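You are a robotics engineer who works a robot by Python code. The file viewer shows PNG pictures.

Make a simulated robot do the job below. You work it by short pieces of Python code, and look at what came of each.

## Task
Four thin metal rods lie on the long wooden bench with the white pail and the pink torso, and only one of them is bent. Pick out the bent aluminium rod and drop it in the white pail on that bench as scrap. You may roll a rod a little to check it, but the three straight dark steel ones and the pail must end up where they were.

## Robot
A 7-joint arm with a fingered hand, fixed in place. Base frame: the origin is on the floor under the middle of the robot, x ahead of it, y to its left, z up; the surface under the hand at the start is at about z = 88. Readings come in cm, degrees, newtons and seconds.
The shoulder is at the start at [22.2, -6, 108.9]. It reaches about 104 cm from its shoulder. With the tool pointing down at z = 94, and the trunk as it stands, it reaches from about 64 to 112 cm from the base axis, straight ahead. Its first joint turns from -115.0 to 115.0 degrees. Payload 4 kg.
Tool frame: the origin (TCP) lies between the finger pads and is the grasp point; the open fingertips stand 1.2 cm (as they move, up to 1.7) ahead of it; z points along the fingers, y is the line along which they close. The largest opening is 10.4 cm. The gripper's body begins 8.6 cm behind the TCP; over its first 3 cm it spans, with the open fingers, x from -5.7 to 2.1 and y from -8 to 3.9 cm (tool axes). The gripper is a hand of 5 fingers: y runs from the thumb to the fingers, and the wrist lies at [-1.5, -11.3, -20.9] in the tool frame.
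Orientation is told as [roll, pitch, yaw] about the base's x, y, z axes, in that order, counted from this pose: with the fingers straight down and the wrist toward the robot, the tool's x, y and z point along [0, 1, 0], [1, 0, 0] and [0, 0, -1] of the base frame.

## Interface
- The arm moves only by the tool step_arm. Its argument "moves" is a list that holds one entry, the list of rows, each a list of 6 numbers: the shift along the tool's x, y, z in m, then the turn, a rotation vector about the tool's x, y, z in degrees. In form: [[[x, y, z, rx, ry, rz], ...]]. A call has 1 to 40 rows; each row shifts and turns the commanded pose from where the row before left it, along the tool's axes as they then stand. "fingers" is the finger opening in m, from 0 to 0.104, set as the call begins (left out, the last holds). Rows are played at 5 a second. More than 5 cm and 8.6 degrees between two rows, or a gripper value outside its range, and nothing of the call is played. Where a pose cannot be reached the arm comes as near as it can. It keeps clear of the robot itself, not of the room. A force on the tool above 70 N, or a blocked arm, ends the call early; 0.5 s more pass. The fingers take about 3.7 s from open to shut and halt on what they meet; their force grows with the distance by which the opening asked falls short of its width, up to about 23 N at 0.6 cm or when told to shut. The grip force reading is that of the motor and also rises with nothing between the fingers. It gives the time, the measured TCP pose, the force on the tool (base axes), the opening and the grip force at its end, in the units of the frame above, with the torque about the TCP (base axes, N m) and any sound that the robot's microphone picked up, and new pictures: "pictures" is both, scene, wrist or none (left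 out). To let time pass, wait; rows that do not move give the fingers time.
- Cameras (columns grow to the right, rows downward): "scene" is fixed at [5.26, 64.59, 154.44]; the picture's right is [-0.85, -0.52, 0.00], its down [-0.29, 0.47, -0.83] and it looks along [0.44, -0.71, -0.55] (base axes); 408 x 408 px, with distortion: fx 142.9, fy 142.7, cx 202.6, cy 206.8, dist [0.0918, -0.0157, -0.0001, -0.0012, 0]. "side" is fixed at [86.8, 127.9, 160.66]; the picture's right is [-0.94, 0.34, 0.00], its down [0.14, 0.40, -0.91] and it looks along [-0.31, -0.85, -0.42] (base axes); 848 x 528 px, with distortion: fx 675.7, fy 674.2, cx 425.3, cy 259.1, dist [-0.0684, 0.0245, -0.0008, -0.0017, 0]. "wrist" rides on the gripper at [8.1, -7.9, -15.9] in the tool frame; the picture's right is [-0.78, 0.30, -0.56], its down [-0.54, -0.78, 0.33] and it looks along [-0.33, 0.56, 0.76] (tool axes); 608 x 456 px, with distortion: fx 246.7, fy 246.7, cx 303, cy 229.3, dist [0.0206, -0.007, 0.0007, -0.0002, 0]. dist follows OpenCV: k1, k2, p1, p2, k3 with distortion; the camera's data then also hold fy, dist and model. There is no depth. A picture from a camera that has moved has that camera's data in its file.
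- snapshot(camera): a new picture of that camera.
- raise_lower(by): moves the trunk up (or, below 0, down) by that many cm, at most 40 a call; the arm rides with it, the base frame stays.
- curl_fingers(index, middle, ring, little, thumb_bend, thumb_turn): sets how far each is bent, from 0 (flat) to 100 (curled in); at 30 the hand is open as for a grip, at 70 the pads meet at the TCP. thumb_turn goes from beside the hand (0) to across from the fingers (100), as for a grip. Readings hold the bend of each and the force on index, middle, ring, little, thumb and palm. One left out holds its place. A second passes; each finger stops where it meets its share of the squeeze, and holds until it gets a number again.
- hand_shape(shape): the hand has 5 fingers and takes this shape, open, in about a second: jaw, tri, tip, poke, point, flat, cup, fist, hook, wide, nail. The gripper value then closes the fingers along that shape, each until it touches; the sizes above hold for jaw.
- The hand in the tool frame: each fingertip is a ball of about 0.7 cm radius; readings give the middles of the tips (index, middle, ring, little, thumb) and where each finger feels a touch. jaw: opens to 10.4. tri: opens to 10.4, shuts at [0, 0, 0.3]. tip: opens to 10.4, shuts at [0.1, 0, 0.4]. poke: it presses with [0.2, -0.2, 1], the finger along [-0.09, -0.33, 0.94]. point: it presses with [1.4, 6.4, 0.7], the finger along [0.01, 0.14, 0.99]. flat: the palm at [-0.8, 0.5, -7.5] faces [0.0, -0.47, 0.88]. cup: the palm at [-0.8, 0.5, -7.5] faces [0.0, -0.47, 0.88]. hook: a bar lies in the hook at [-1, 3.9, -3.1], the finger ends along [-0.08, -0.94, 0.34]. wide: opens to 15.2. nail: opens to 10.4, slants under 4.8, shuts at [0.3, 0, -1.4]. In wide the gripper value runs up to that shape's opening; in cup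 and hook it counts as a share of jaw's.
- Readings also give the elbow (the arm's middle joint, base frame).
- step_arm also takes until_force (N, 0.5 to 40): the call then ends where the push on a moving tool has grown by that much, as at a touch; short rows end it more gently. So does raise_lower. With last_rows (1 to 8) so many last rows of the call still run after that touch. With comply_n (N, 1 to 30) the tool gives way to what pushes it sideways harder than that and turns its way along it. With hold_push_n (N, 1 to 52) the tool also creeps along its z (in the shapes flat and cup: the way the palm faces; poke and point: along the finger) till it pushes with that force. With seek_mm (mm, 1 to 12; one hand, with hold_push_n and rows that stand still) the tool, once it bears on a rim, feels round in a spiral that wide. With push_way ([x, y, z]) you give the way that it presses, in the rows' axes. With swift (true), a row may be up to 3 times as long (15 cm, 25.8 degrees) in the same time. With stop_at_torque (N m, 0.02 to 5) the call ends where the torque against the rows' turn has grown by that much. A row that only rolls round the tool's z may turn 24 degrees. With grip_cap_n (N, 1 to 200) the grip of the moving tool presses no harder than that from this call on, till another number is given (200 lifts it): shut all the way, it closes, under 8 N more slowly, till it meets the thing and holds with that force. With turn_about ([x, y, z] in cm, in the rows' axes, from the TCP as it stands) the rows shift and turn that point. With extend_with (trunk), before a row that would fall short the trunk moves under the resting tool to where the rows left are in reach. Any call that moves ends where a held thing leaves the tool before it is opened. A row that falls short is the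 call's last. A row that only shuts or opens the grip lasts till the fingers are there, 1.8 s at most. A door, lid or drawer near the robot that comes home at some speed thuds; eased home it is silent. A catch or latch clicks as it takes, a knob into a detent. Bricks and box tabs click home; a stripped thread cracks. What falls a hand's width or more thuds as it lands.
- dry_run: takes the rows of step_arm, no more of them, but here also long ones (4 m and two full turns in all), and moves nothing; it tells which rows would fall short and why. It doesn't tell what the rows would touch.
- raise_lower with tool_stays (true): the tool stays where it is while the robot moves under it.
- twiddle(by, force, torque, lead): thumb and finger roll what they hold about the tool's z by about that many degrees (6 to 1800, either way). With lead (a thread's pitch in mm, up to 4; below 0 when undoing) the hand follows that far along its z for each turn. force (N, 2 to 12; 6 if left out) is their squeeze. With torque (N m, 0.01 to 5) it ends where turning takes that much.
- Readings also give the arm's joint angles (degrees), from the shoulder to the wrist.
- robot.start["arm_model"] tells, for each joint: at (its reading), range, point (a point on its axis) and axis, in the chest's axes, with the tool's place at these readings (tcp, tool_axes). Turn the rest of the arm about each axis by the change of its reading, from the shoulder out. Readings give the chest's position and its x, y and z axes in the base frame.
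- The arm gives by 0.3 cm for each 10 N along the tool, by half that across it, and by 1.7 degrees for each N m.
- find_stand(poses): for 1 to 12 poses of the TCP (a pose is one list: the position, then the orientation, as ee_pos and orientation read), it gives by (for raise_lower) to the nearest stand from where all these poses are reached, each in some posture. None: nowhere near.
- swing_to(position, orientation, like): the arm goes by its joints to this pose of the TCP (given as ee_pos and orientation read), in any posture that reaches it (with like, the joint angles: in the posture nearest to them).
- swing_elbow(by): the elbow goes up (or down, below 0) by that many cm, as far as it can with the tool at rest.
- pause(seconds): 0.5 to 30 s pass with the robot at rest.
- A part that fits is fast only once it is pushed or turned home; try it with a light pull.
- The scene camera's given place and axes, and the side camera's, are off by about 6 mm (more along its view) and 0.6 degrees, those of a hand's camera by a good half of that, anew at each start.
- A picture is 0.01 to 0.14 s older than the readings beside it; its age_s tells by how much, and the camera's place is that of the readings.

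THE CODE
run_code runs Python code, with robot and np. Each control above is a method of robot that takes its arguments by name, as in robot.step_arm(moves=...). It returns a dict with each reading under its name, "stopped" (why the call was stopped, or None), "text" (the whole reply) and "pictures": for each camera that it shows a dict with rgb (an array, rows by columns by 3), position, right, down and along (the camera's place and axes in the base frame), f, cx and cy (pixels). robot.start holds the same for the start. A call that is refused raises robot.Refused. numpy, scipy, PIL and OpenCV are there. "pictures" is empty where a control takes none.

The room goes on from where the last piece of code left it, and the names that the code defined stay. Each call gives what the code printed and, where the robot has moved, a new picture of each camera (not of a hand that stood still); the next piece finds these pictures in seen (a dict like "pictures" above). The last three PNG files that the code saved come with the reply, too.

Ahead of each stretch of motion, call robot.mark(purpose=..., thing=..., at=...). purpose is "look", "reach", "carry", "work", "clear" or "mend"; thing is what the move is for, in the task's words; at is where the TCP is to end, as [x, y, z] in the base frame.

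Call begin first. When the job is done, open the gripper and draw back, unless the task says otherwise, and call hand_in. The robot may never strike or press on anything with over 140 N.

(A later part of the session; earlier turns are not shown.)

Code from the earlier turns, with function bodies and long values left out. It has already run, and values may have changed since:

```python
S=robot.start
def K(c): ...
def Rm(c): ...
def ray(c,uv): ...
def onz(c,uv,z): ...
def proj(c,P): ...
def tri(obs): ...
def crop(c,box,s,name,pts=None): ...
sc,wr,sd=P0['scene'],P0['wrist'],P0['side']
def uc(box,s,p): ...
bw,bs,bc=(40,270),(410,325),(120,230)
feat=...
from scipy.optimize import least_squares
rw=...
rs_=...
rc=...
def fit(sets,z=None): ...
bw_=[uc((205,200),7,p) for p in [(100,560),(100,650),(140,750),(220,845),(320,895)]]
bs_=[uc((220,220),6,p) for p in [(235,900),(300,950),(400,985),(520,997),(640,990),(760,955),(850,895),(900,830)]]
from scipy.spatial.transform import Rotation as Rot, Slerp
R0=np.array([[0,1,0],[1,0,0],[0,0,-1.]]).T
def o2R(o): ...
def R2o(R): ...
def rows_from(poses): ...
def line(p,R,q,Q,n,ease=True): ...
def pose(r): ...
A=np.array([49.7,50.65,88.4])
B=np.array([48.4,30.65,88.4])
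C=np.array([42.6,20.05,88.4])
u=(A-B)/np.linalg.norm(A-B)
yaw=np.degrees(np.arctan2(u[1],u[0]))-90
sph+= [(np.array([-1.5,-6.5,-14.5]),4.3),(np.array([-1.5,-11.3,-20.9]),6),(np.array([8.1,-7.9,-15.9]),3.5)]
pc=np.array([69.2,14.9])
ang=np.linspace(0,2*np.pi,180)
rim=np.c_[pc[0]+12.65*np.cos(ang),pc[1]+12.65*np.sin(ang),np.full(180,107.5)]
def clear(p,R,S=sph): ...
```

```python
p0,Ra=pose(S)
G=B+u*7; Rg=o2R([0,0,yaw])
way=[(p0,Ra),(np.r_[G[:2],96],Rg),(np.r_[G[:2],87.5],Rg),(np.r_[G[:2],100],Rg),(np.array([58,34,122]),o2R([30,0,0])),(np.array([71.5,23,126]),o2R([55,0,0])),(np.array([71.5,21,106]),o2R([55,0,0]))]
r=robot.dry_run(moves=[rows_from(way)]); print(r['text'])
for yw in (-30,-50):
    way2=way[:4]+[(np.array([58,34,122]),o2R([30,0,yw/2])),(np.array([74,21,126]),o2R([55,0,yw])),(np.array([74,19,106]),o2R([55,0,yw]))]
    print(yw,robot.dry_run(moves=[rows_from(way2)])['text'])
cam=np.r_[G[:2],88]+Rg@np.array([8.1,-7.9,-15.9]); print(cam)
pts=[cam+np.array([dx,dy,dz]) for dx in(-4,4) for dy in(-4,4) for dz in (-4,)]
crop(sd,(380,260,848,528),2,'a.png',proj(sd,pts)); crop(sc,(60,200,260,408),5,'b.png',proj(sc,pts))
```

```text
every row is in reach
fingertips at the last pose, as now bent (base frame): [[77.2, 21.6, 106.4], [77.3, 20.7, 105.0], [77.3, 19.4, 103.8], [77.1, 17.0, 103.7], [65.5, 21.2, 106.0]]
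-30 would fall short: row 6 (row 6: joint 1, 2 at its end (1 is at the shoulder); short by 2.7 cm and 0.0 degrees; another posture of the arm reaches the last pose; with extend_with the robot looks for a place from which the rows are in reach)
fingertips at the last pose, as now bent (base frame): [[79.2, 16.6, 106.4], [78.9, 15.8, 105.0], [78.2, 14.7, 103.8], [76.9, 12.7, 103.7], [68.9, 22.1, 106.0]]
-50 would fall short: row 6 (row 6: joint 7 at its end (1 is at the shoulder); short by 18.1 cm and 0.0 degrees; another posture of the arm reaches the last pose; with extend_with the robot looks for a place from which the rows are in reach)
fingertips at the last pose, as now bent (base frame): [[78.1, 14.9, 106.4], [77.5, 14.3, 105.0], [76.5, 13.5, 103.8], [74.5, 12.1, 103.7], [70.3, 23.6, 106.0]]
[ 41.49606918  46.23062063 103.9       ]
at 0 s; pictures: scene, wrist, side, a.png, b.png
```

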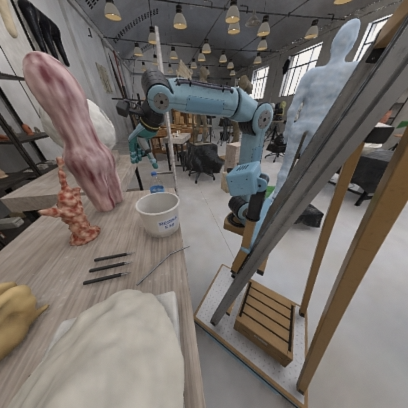

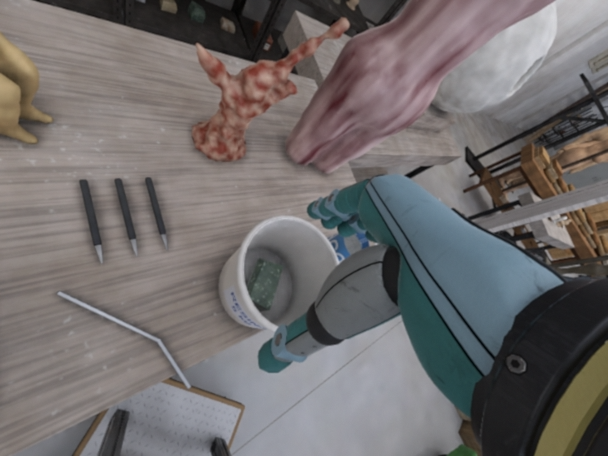

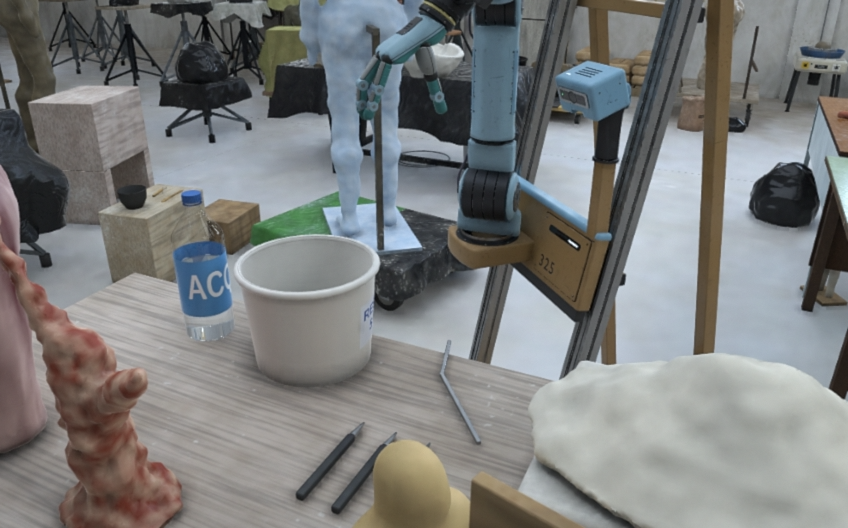

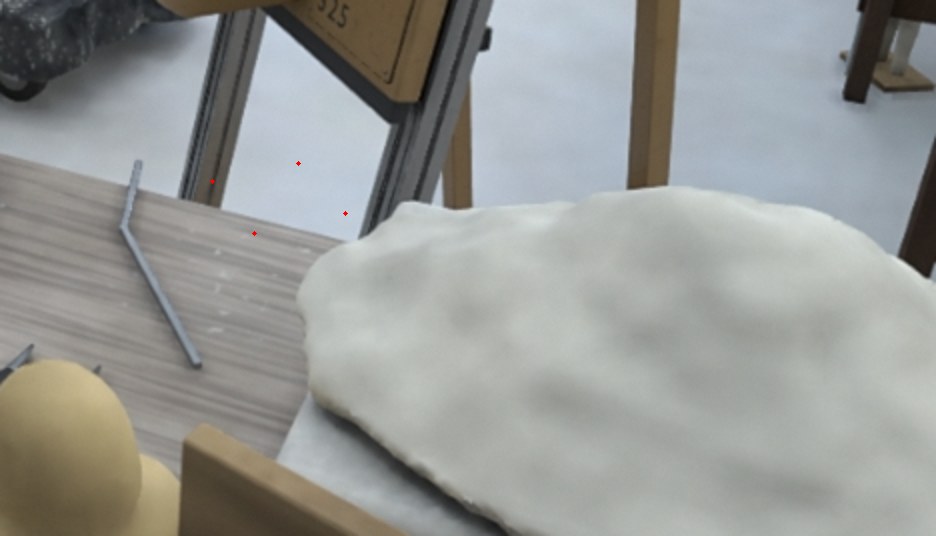

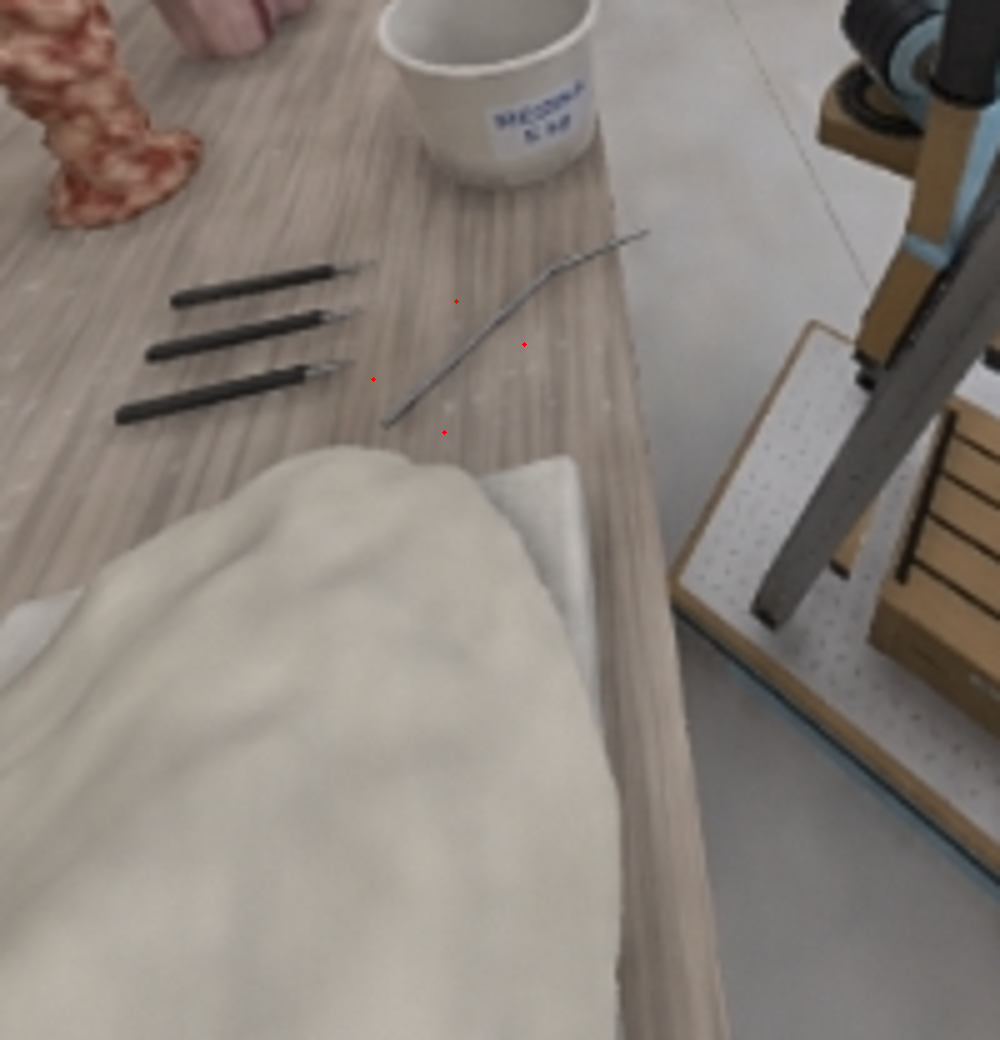

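```python
robot.mark(purpose="reach",thing="bent aluminium rod",at=[float(G[0]),float(G[1]-0.3),88.0])
r=robot.hand_shape(shape='nail'); print(r['text'])
p,R=pose(r)
rows=rows_from(line(p,R,np.r_[G[0],G[1]-0.3,93.0],Rg,16))
r=robot.step_arm(moves=[rows],fingers=0.02); print(r['text'])
```

```text
clock: 0.9
ee_pos: [54.2, 28.96, 137.54]
orientation: [0.0, 0.1, 0.0]
contact_force: [0.1, 0.4, 0.3]
torque: [0.02, 0.02, 0.01]
width: 10.28
grip_force: 0.0
shape: nail
bend: [31.0, 90.0, 92.0, 92.0, 30.0, 97.0]
finger forces: [0.0, 0.0, 0.0, 0.1, 0.0, 0.0]
fingertips: [[0.05, 5.78, 0.27], [-0.93, -0.29, -4.28], [-2.56, -0.79, -5.04], [-3.68, -0.92, -5.45], [0.04, -5.89, 0.19]]
joint angles: [-50.7, -2.6, 7.3, 87.8, -31.4, 75.4, 60.8]
elbow: [23.14, -4.16, 151.42]
trunk travel left (down, up): [-62.4, 28.6]
chest position: [22.25, -0.05, 108.85]
chest axes: [[1.0, 0.0, -0.0007], [0.0, 1.0, -0.0002], [0.0007, 0.0002, 1.0]]
clock: 5.5
ee_pos: [48.89, 37.23, 92.91]
orientation: [0.1, -0.1, -3.7]
contact_force: [0.3, 0.0, 0.3]
torque: [-0.04, 0.0, -0.01]
width: 1.99
grip_force: 0.0
shape: nail
bend: [72.0, 93.0, 95.0, 96.0, 50.0, 100.0]
finger forces: [0.1, 0.0, 0.1, 0.0, 0.0, 0.0]
fingertips: [[0.35, 1.7, -1.44], [-0.92, -0.35, -4.75], [-2.53, -0.71, -5.49], [-3.63, -0.82, -6.15], [0.31, -1.82, -1.46]]
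joint angles: [-62.8, 27.7, 9.2, 123.2, -70.4, 42.7, 133.9]
elbow: [32.37, 14.97, 144.62]
joints allow a turn about the tool's z of: [160.0, -250.0]
trunk travel left (down, up): [-62.4, 28.6]
chest position: [22.25, -0.01, 108.85]
chest axes: [[1.0, 0.0, -0.0007], [0.0, 1.0, -0.0005], [0.0007, 0.0005, 1.0]]
at 5 s; pictures: scene, wrist, side
```

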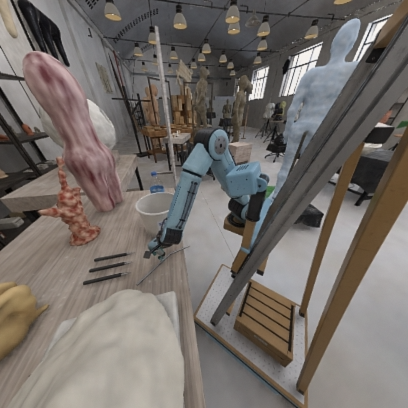

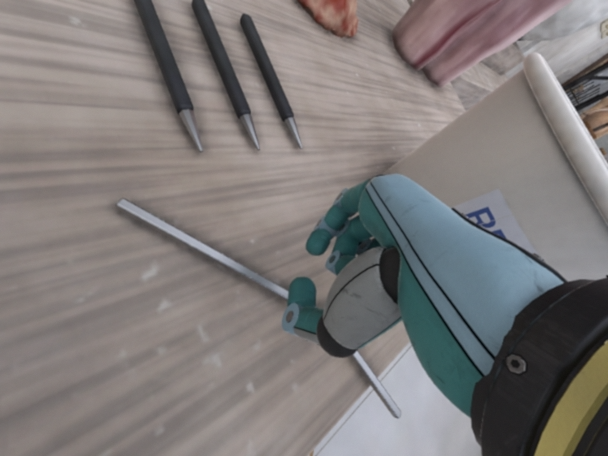

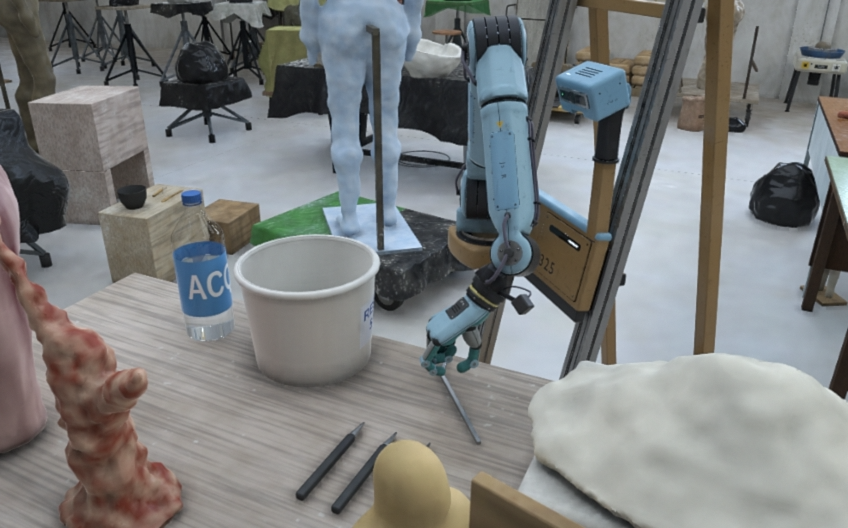

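```python
w1,s1=seen['wrist'],seen['side']; r1=r
p,R=pose(r); tips=np.array([p+R@np.array(t) for t in r['fingertips']]); print(tips)
crop(w1,(100,180,420,430),4,'a.png',proj(w1,[A,B,C,G,tips[0],tips[4]]))
crop(s1,(400,310,520,455),8,'b.png',proj(s1,[A,B,C,G,tips[0],tips[4]]))
```

```text
[[50.60636896 37.4672194  94.35357354]
 [48.47255522 36.32676708 97.65776897]
 [48.00804198 34.74215116 98.39432842]
 [47.8260655  33.6504688  99.05221456]
 [47.09109308 37.65442363 94.36736011]]
at 5 s; pictures: a.png, b.png
```

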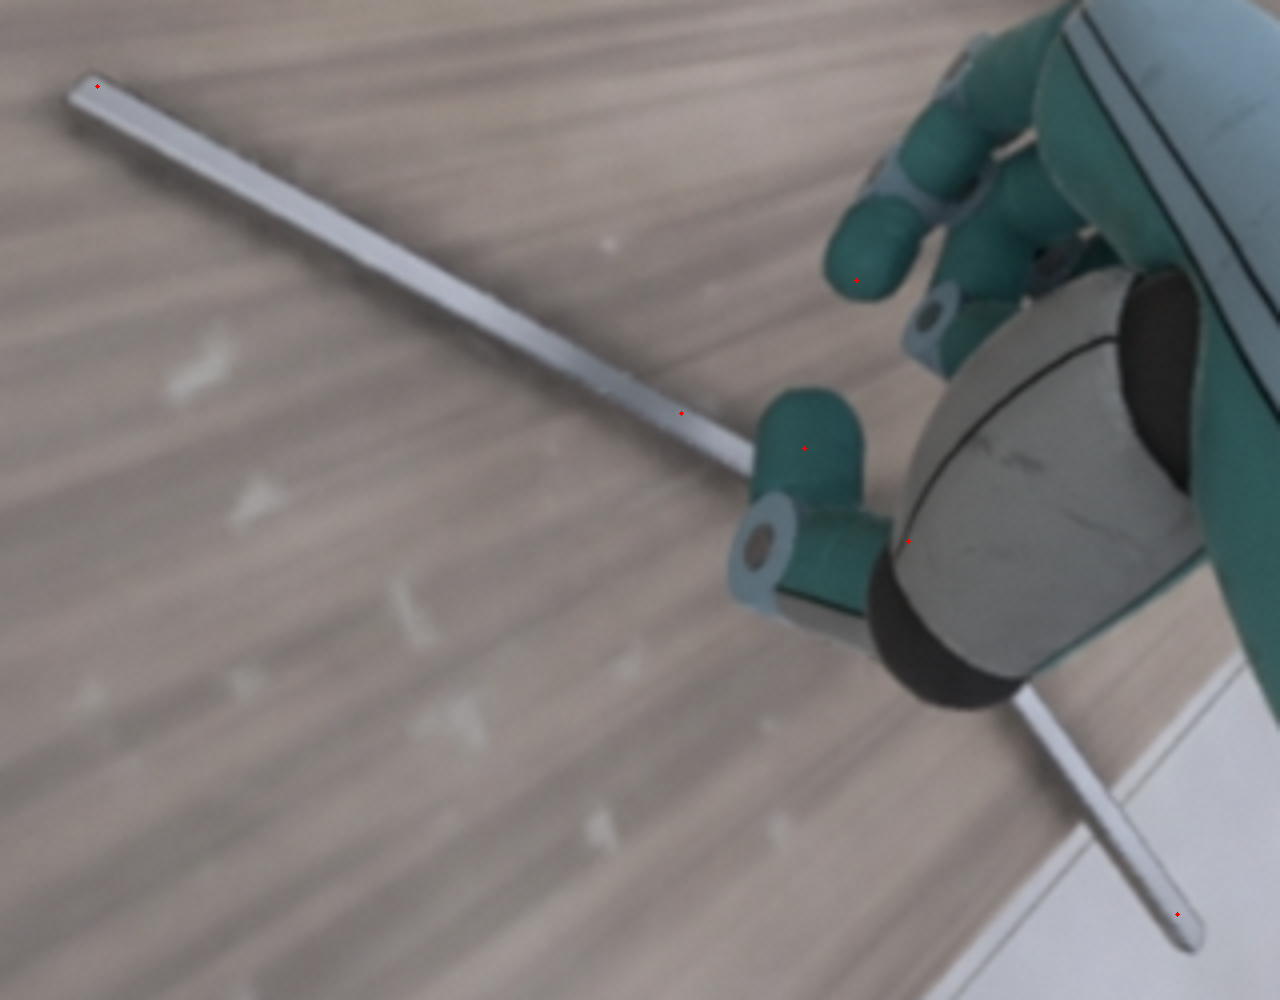

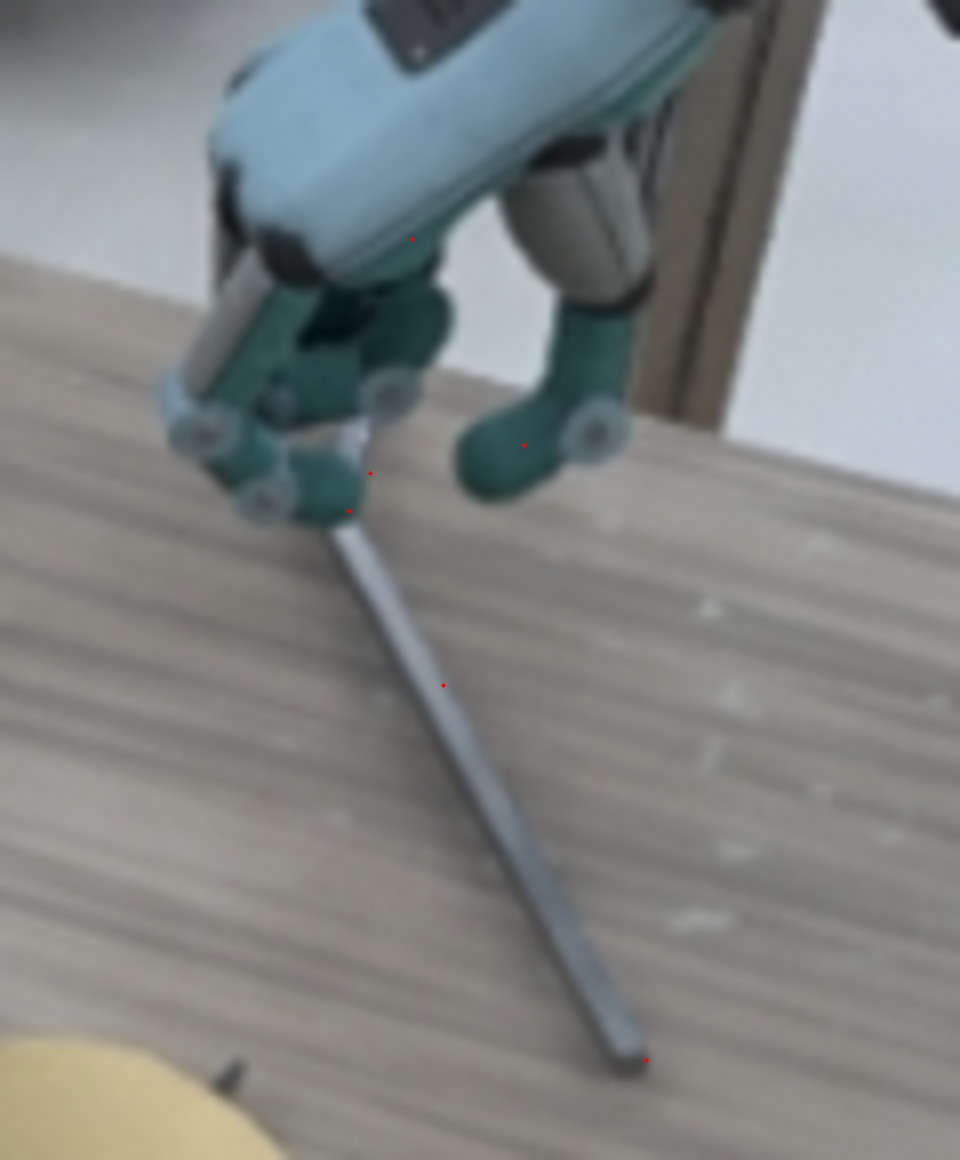

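```python
crop(w1,(270,200,370,340),8,'a.png',proj(w1,[tips[0],tips[4]]))
crop(s1,(415,340,490,385),14,'b.png',proj(s1,[tips[0],tips[4]]))
crop(w1,(100,90,320,230),5,'c.png')
```

```text
at 5 s; pictures: a.png, b.png, c.png
```

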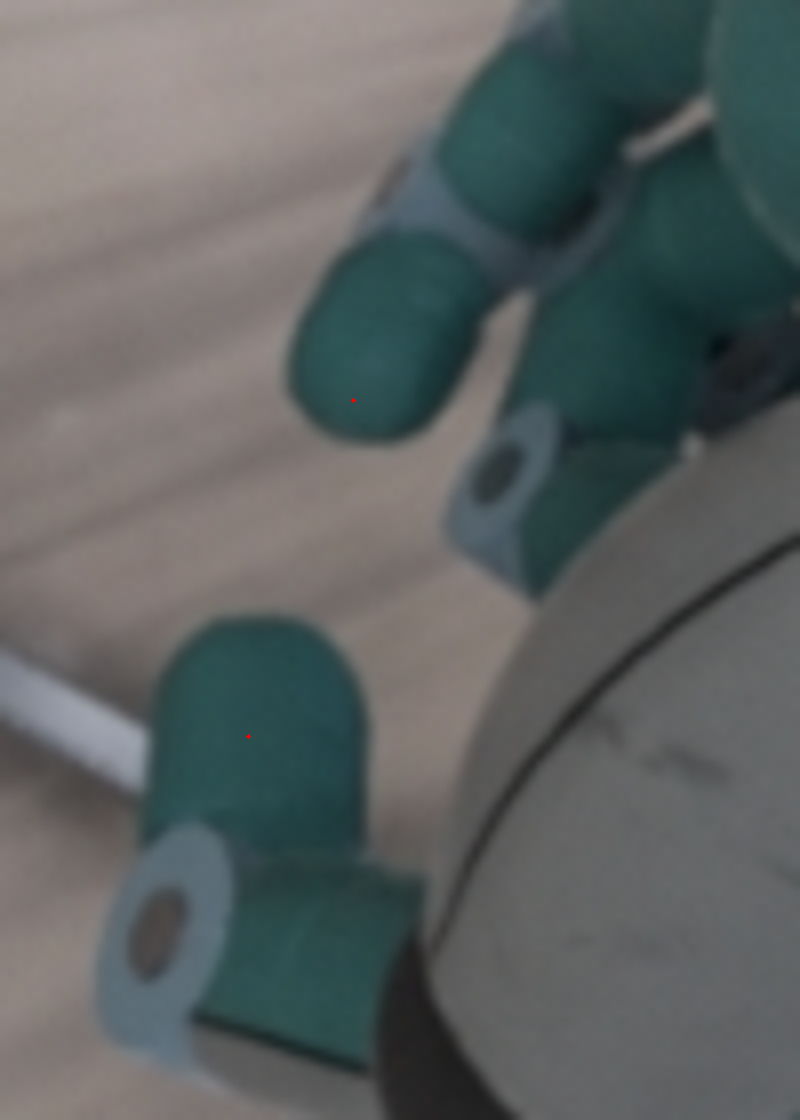

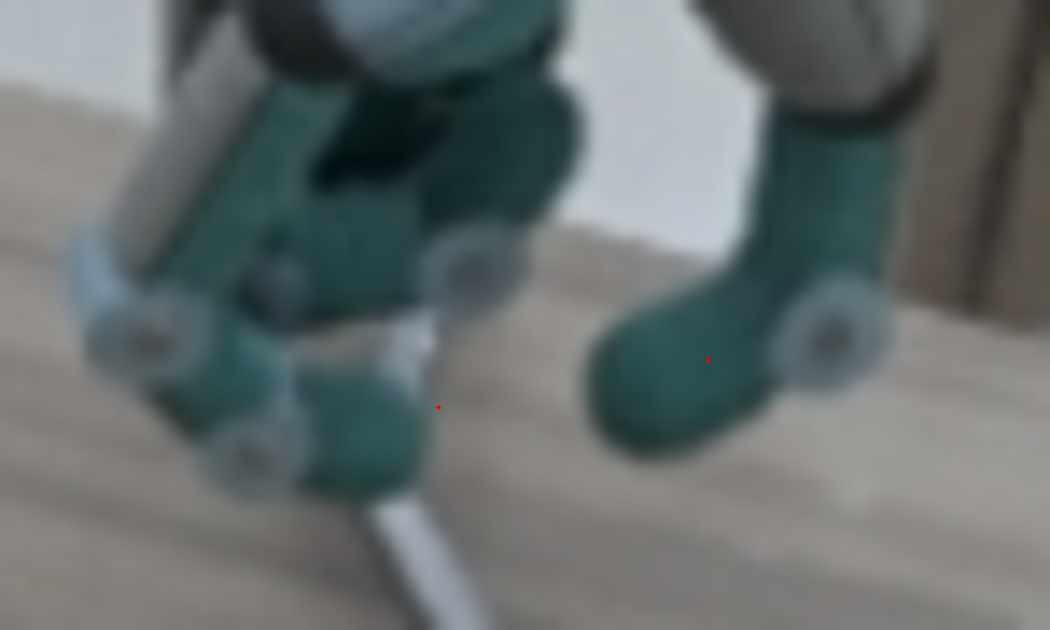

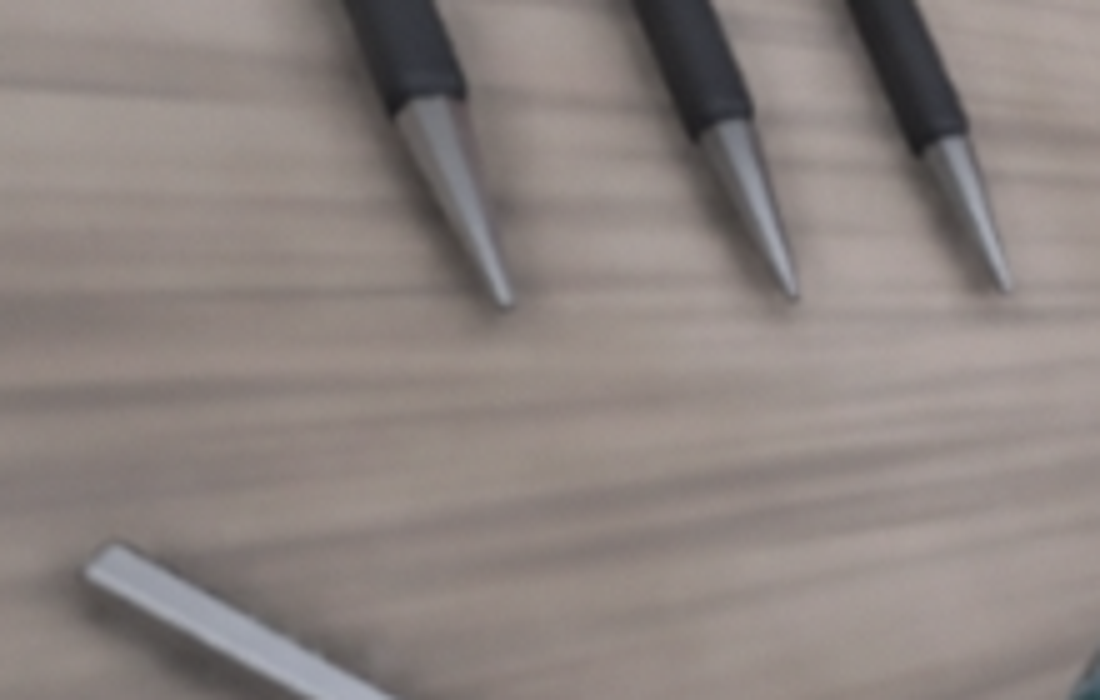

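```python
def adj(c,e):
    R=Rm(c); c2=dict(c); c2['position']=np.array(c['position'])+R.T@e[:3]
    R2=Rot.from_rotvec(e[3:],degrees=True).as_matrix()@R
    c2['right'],c2['down'],c2['along']=R2; return c2
obs={k:[(0,wr,v[0]),(1,sd,v[1]),(2,sc,v[2])] for k,v in feat.items()}
obs['A'].append((0,w1,uc((100,90),5,(102,561))))
obs['C'].append((0,w1,uc((100,180),4,(1192,940))))
for k,q in zip(('t1','t2','t3'),((506,303),(794,297),(1007,290))): obs[k].append((0,w1,uc((100,90),5,q)))
spots={'s1':((495,200),(258,696),(609,244)),'s2':((165,302),(622,800),(200,374)),'s3':((187,377),(655,731),(256,503)),'s4':((389,583),(630,487),(600,828)),'s5':((159,486),(741,670),(243,683))}
for k,(a,b,c) in spots.items(): obs[k]=[(0,wr,uc(bw,6,a)),(1,sd,uc(bs,8,b)),(0,w1,uc((100,180),4,c))]
tips0=np.array([p0+Ra@np.array(t) for t in S['fingertips']])
known=[(tips[0],0,w1,uc((270,200),8,(372,362))),(tips[4],0,w1,uc((270,200),8,(260,720))),(tips[0],1,s1,uc((415,340),14,(365,437))),(tips[4],1,s1,uc((415,340),14,(658,388))),(tips0[4],1,sd,uc((0,0),2,(881,216)))]
keys=list(obs); X0=np.array([tri([(c,q) for _,c,q in obs[k]])[0] for k in keys])
sig=np.array([[.3]*3+[.35]*3,[.6,.6,1]+[.6]*3,[.6,.6,1]+[.6]*3])
def f(x):
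    E=x[:18].reshape(3,6);X=x[18:].reshape(-1,3);res=list((E/sig).ravel())
    for k,P in zip(keys,X):
        for i,c,q in obs[k]: res+=list((proj(adj(c,E[i]),P)[0]-q)/0.6)
    for P,i,c,q in known: res+=list((proj(adj(c,E[i]),P)[0]-q)/(1.5 if i==0 else 0.8))
    return np.array(res)
sol=least_squares(f,np.r_[np.zeros(18),X0.ravel()]); E=sol.x[:18].reshape(3,6); X=dict(zip(keys,sol.x[18:].reshape(-1,3)))
print(E.round(2),np.std(sol.fun),sol.fun[-10:].round(1))
for k in keys: print(k,X[k].round(2))
```

```text
[[-0.06  0.24  0.56  0.23  0.26  0.26]
 [-0.05 -0.07  0.91 -0.04 -0.39  0.23]
 [-0.05  0.08 -0.61  0.17  0.19  0.08]] 0.4584306132211207 [-0.1  0.8  0.1 -0.4  0.9 -0.4 -1.1 -0.2 -0.3  1. ]
A [49.13 50.37 88.59]
B [47.85 30.57 88.6 ]
C [42.15 20.14 88.59]
t1 [56.69 48.18 88.79]
t2 [60.92 43.98 88.82]
t3 [65.16 39.76 88.85]
e2 [74.04 57.14 89.04]
e3 [78.3  53.04 88.99]
s1 [51.57 40.54 88.09]
s2 [45.63 46.29 88.01]
s3 [44.02 44.43 88.01]
s4 [40.89 36.28 88.11]
s5 [41.43 43.21 88.08]
at 5 s; pictures: none, as the robot has not moved
```

```python
A,B,C=X['A'].copy(),X['B'].copy(),X['C'].copy()
for P in (A,B,C): P[2]=88.35
u=(A-B)/np.linalg.norm(A-B); G=B+u*7
T=G-Rg@np.array([0.33,-0.06,0]); print(T)
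robot.mark(purpose="reach",thing="bent aluminium rod",at=[float(T[0]),float(T[1]),87.4])
p,R=pose(r)
ps=line(p,R,np.r_[T[:2],90.0],Rg,3,ease=False)+[(np.r_[T[:2],z],Rg) for z in [89.2,88.6,88.2,88.0,87.85,87.7,87.55,87.4,87.25,87.1,86.95,86.8,86.65]]
r=robot.step_arm(moves=[rows_from(ps)],until_force=3); print(r['text'])
```

```text
[48.34364081 37.21826129 88.35      ]
clock: 9.7
ee_pos: [48.28, 37.28, 87.35]
orientation: [0.2, -0.1, -3.7]
contact_force: [0.9, 0.3, 1.6]
torque: [-0.01, -0.02, 0.02]
width: 1.95
grip_force: 0.0
shape: nail
bend: [72.0, 93.0, 95.0, 96.0, 50.0, 100.0]
finger forces: [1.6, 0.0, 0.0, 0.1, 0.0, 0.1]
fingertips: [[0.35, 1.7, -1.44], [-0.92, -0.35, -4.75], [-2.53, -0.71, -5.49], [-3.63, -0.82, -6.15], [0.31, -1.82, -1.46]]
touch: [[0.64, 1.3, -0.65], -, -, -, -]
joint angles: [-66.4, 34.4, 5.7, 123.9, -77.9, 39.8, 144.7]
elbow: [32.53, 19.15, 141.61]
joints allow a turn about the tool's z of: [160.0, -270.0]
trunk travel left (down, up): [-62.4, 28.6]
chest position: [22.25, 0.0, 108.85]
chest axes: [[1.0, 0.0, -0.0007], [0.0, 1.0, -0.0006], [0.0007, 0.0006, 1.0]]
stopped in row 15: the force on the tool changed by as much as was asked; the commanded pose now lies on the row's line, as far along as the tool got
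at 10 s; pictures: scene, wrist, side
```

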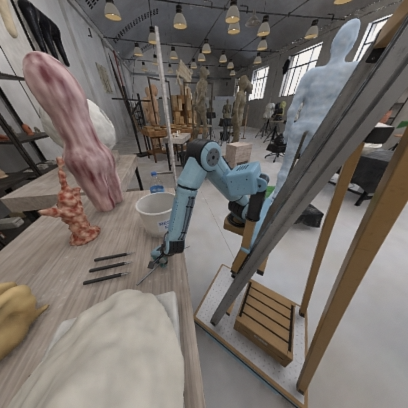

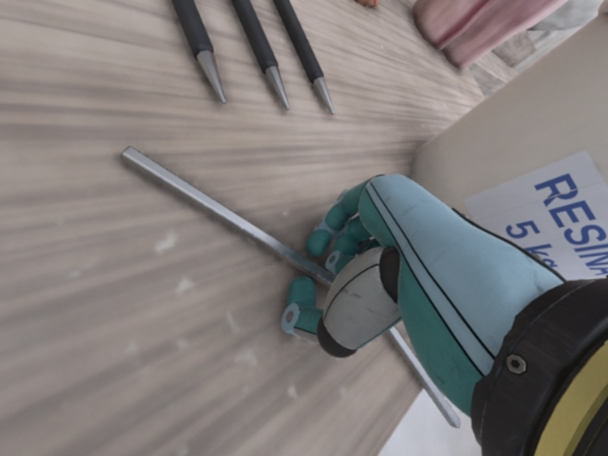

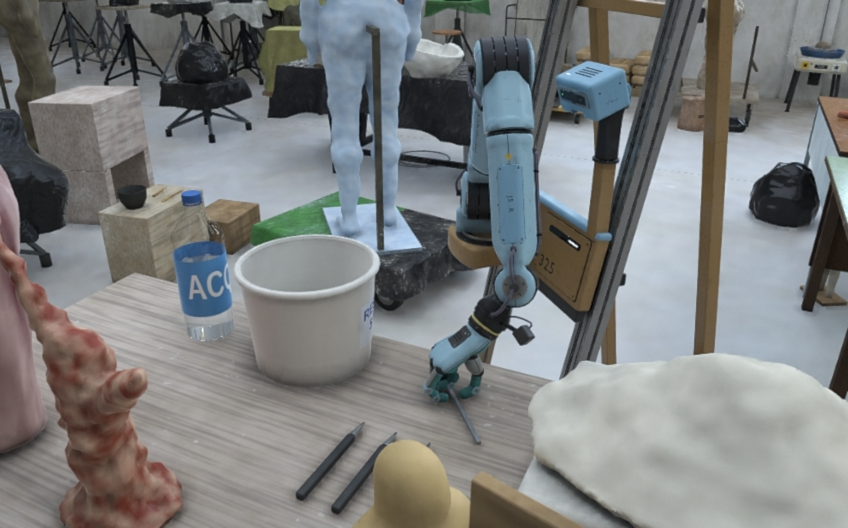

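```python
w2=seen['wrist']
r=robot.step_arm(moves=[[[0,0,0,0,0,0]]*4],fingers=0.0,grip_cap_n=5,hold_push_n=3); print(r['text'])
crop(r['pictures']['wrist'],(240,180,400,360),6,'a.png'); crop(r['pictures']['side'],(410,345,510,455),9,'b.png')
```

```text
clock: 11.7
ee_pos: [48.24, 37.27, 87.24]
orientation: [0.2, -0.2, -3.7]
contact_force: [0.4, -1.1, 3.5]
mean force: [0.32, -0.52, 2.87]
torque: [0.02, -0.04, -0.01]
width: 0.41
grip_force: 4.3
shape: nail
bend: [75.0, 99.0, 100.0, 100.0, 50.0, 100.0]
finger forces: [6.7, 0.0, 0.1, 0.0, 4.4, 0.0]
fingertips: [[0.39, 0.7, -1.44], [-1.02, -0.4, -5.47], [-2.48, -0.73, -6.23], [-3.65, -0.66, -6.76], [0.31, -1.18, -1.58]]
touch: [[0.36, 0.45, -1.02], -, -, -, [0.38, -0.6, -1.51]]
joint angles: [-66.4, 34.4, 5.6, 124.0, -78.1, 39.8, 145.0]
elbow: [32.53, 19.15, 141.61]
joints allow a turn about the tool's z of: [170.0, -270.0]
trunk travel left (down, up): [-62.4, 28.6]
chest position: [22.24, -0.01, 108.85]
chest axes: [[1.0, 0.0, -0.0007], [0.0, 1.0, -0.0005], [0.0007, 0.0005, 1.0]]
Traceback (most recent call last):
  File "code13", line 4, in <module>
    crop(r['pictures']['wrist'],(240,180,400,360),6,'a.png'); crop(r['pictures']['side'],(410,345,510,455),9,'b.png')
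         ~~~~~~~~~~~~~^^^^^^^^^
KeyError: 'wrist'
at 12 s; pictures: scene, wrist, side
```

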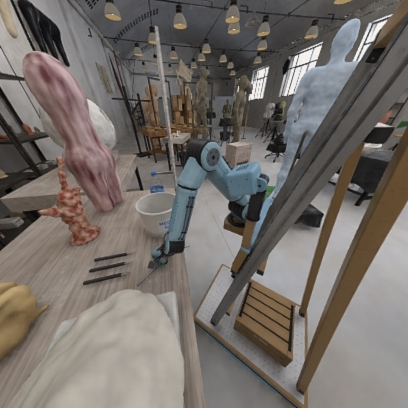

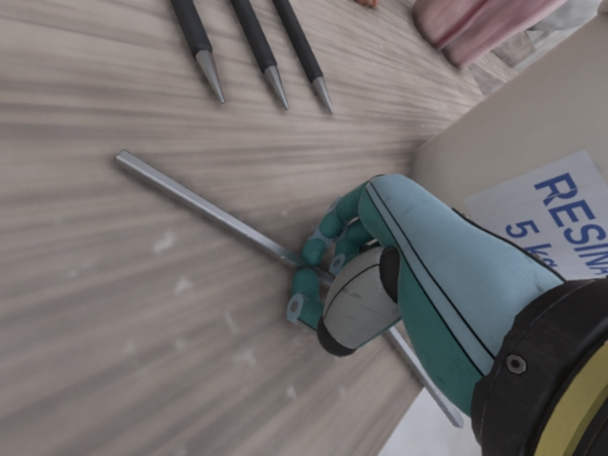

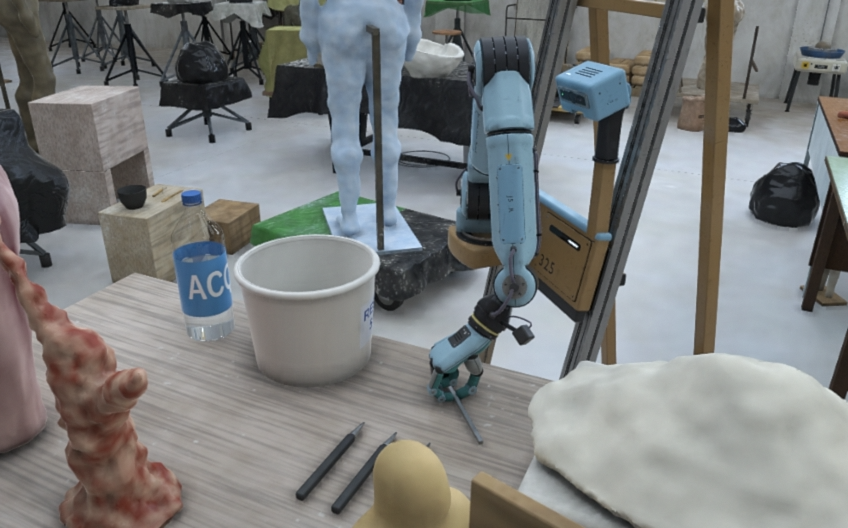

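```python
w3,s3=seen['wrist'],seen['side']
crop(w3,(240,180,400,360),6,'a.png'); crop(s3,(410,335,510,455),9,'b.png')
```

```text
at 12 s; pictures: a.png, b.png
```

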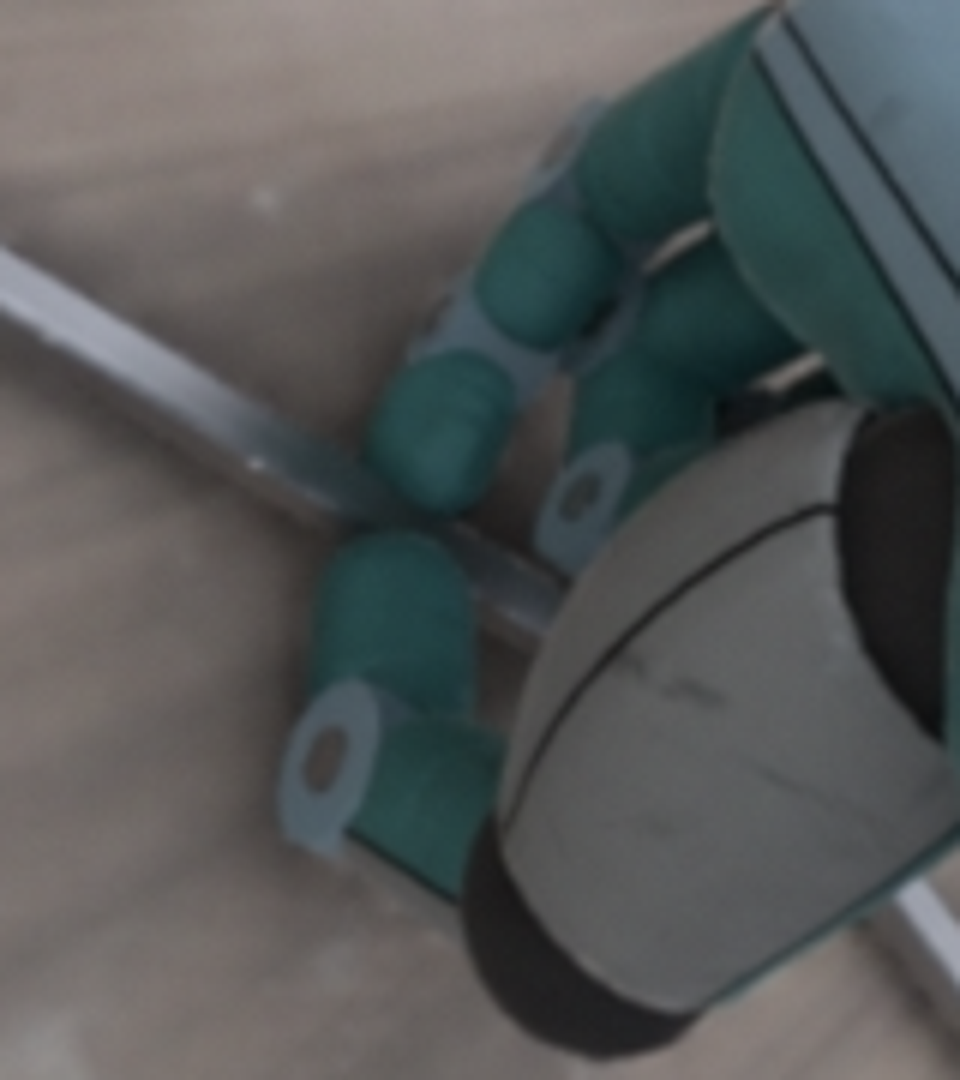

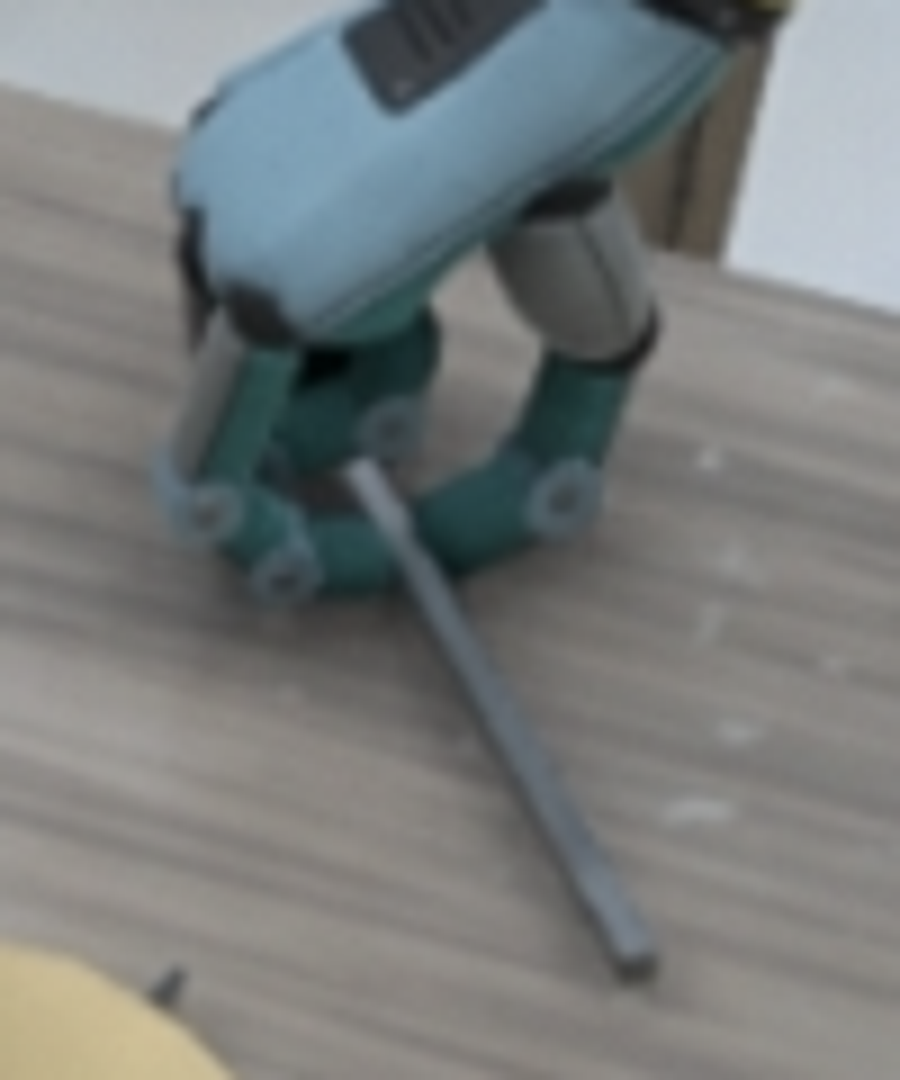

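```python
robot.mark(purpose="carry",thing="bent aluminium rod",at=[72.0,21.0,106.0])
p,R=pose(r)
ps=[(p+np.array([0,0,0.8*i]),R) for i in range(8)]
r=robot.step_arm(moves=[rows_from(ps)]); print(r['text'])
```

```text
clock: 13.5
ee_pos: [48.3, 37.24, 92.72]
orientation: [0.2, -0.1, -3.6]
contact_force: [-0.4, -0.2, 0.1]
torque: [0.0, -0.01, 0.0]
width: 0.33
grip_force: 5.3
shape: nail
bend: [75.0, 100.0, 100.0, 100.0, 50.0, 100.0]
finger forces: [3.7, 0.0, 0.1, 0.1, 3.6, 0.0]
fingertips: [[0.41, 0.69, -1.3], [-0.86, -0.3, -5.79], [-2.49, -0.6, -6.44], [-3.73, -0.6, -6.96], [0.15, -1.26, -1.47]]
touch: [[0.27, 0.18, -1.3], -, -, -, [0.33, -0.54, -1.5]]
joint angles: [-64.5, 27.8, 7.7, 123.5, -70.2, 42.2, 134.6]
elbow: [31.91, 15.41, 144.56]
joints allow a turn about the tool's z of: [160.0, -250.0]
trunk travel left (down, up): [-62.4, 28.6]
chest position: [22.25, -0.01, 108.85]
chest axes: [[1.0, 0.0, -0.0007], [0.0, 1.0, -0.0005], [0.0007, 0.0005, 1.0]]
at 14 s; pictures: scene, wrist, side
```

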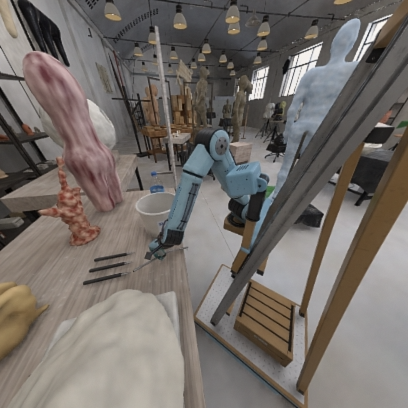

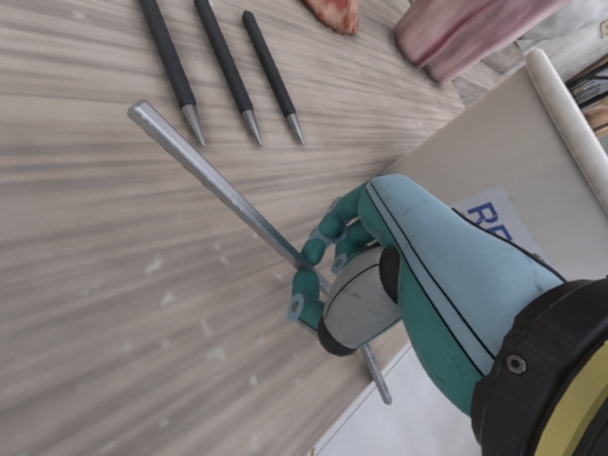

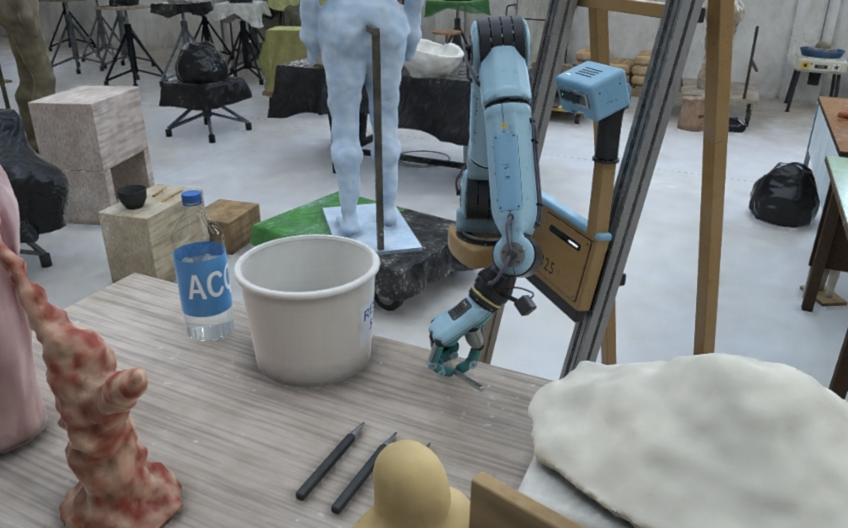

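```python
w4,s4,c4=seen['wrist'],seen['side'],seen['scene']
crop(w4,(110,80,430,420),3,'a.png'); crop(s4,(410,310,510,410),10,'b.png'); crop(c4,(120,220,210,290),12,'c.png')
```

```text
at 14 s; pictures: a.png, b.png, c.png
```

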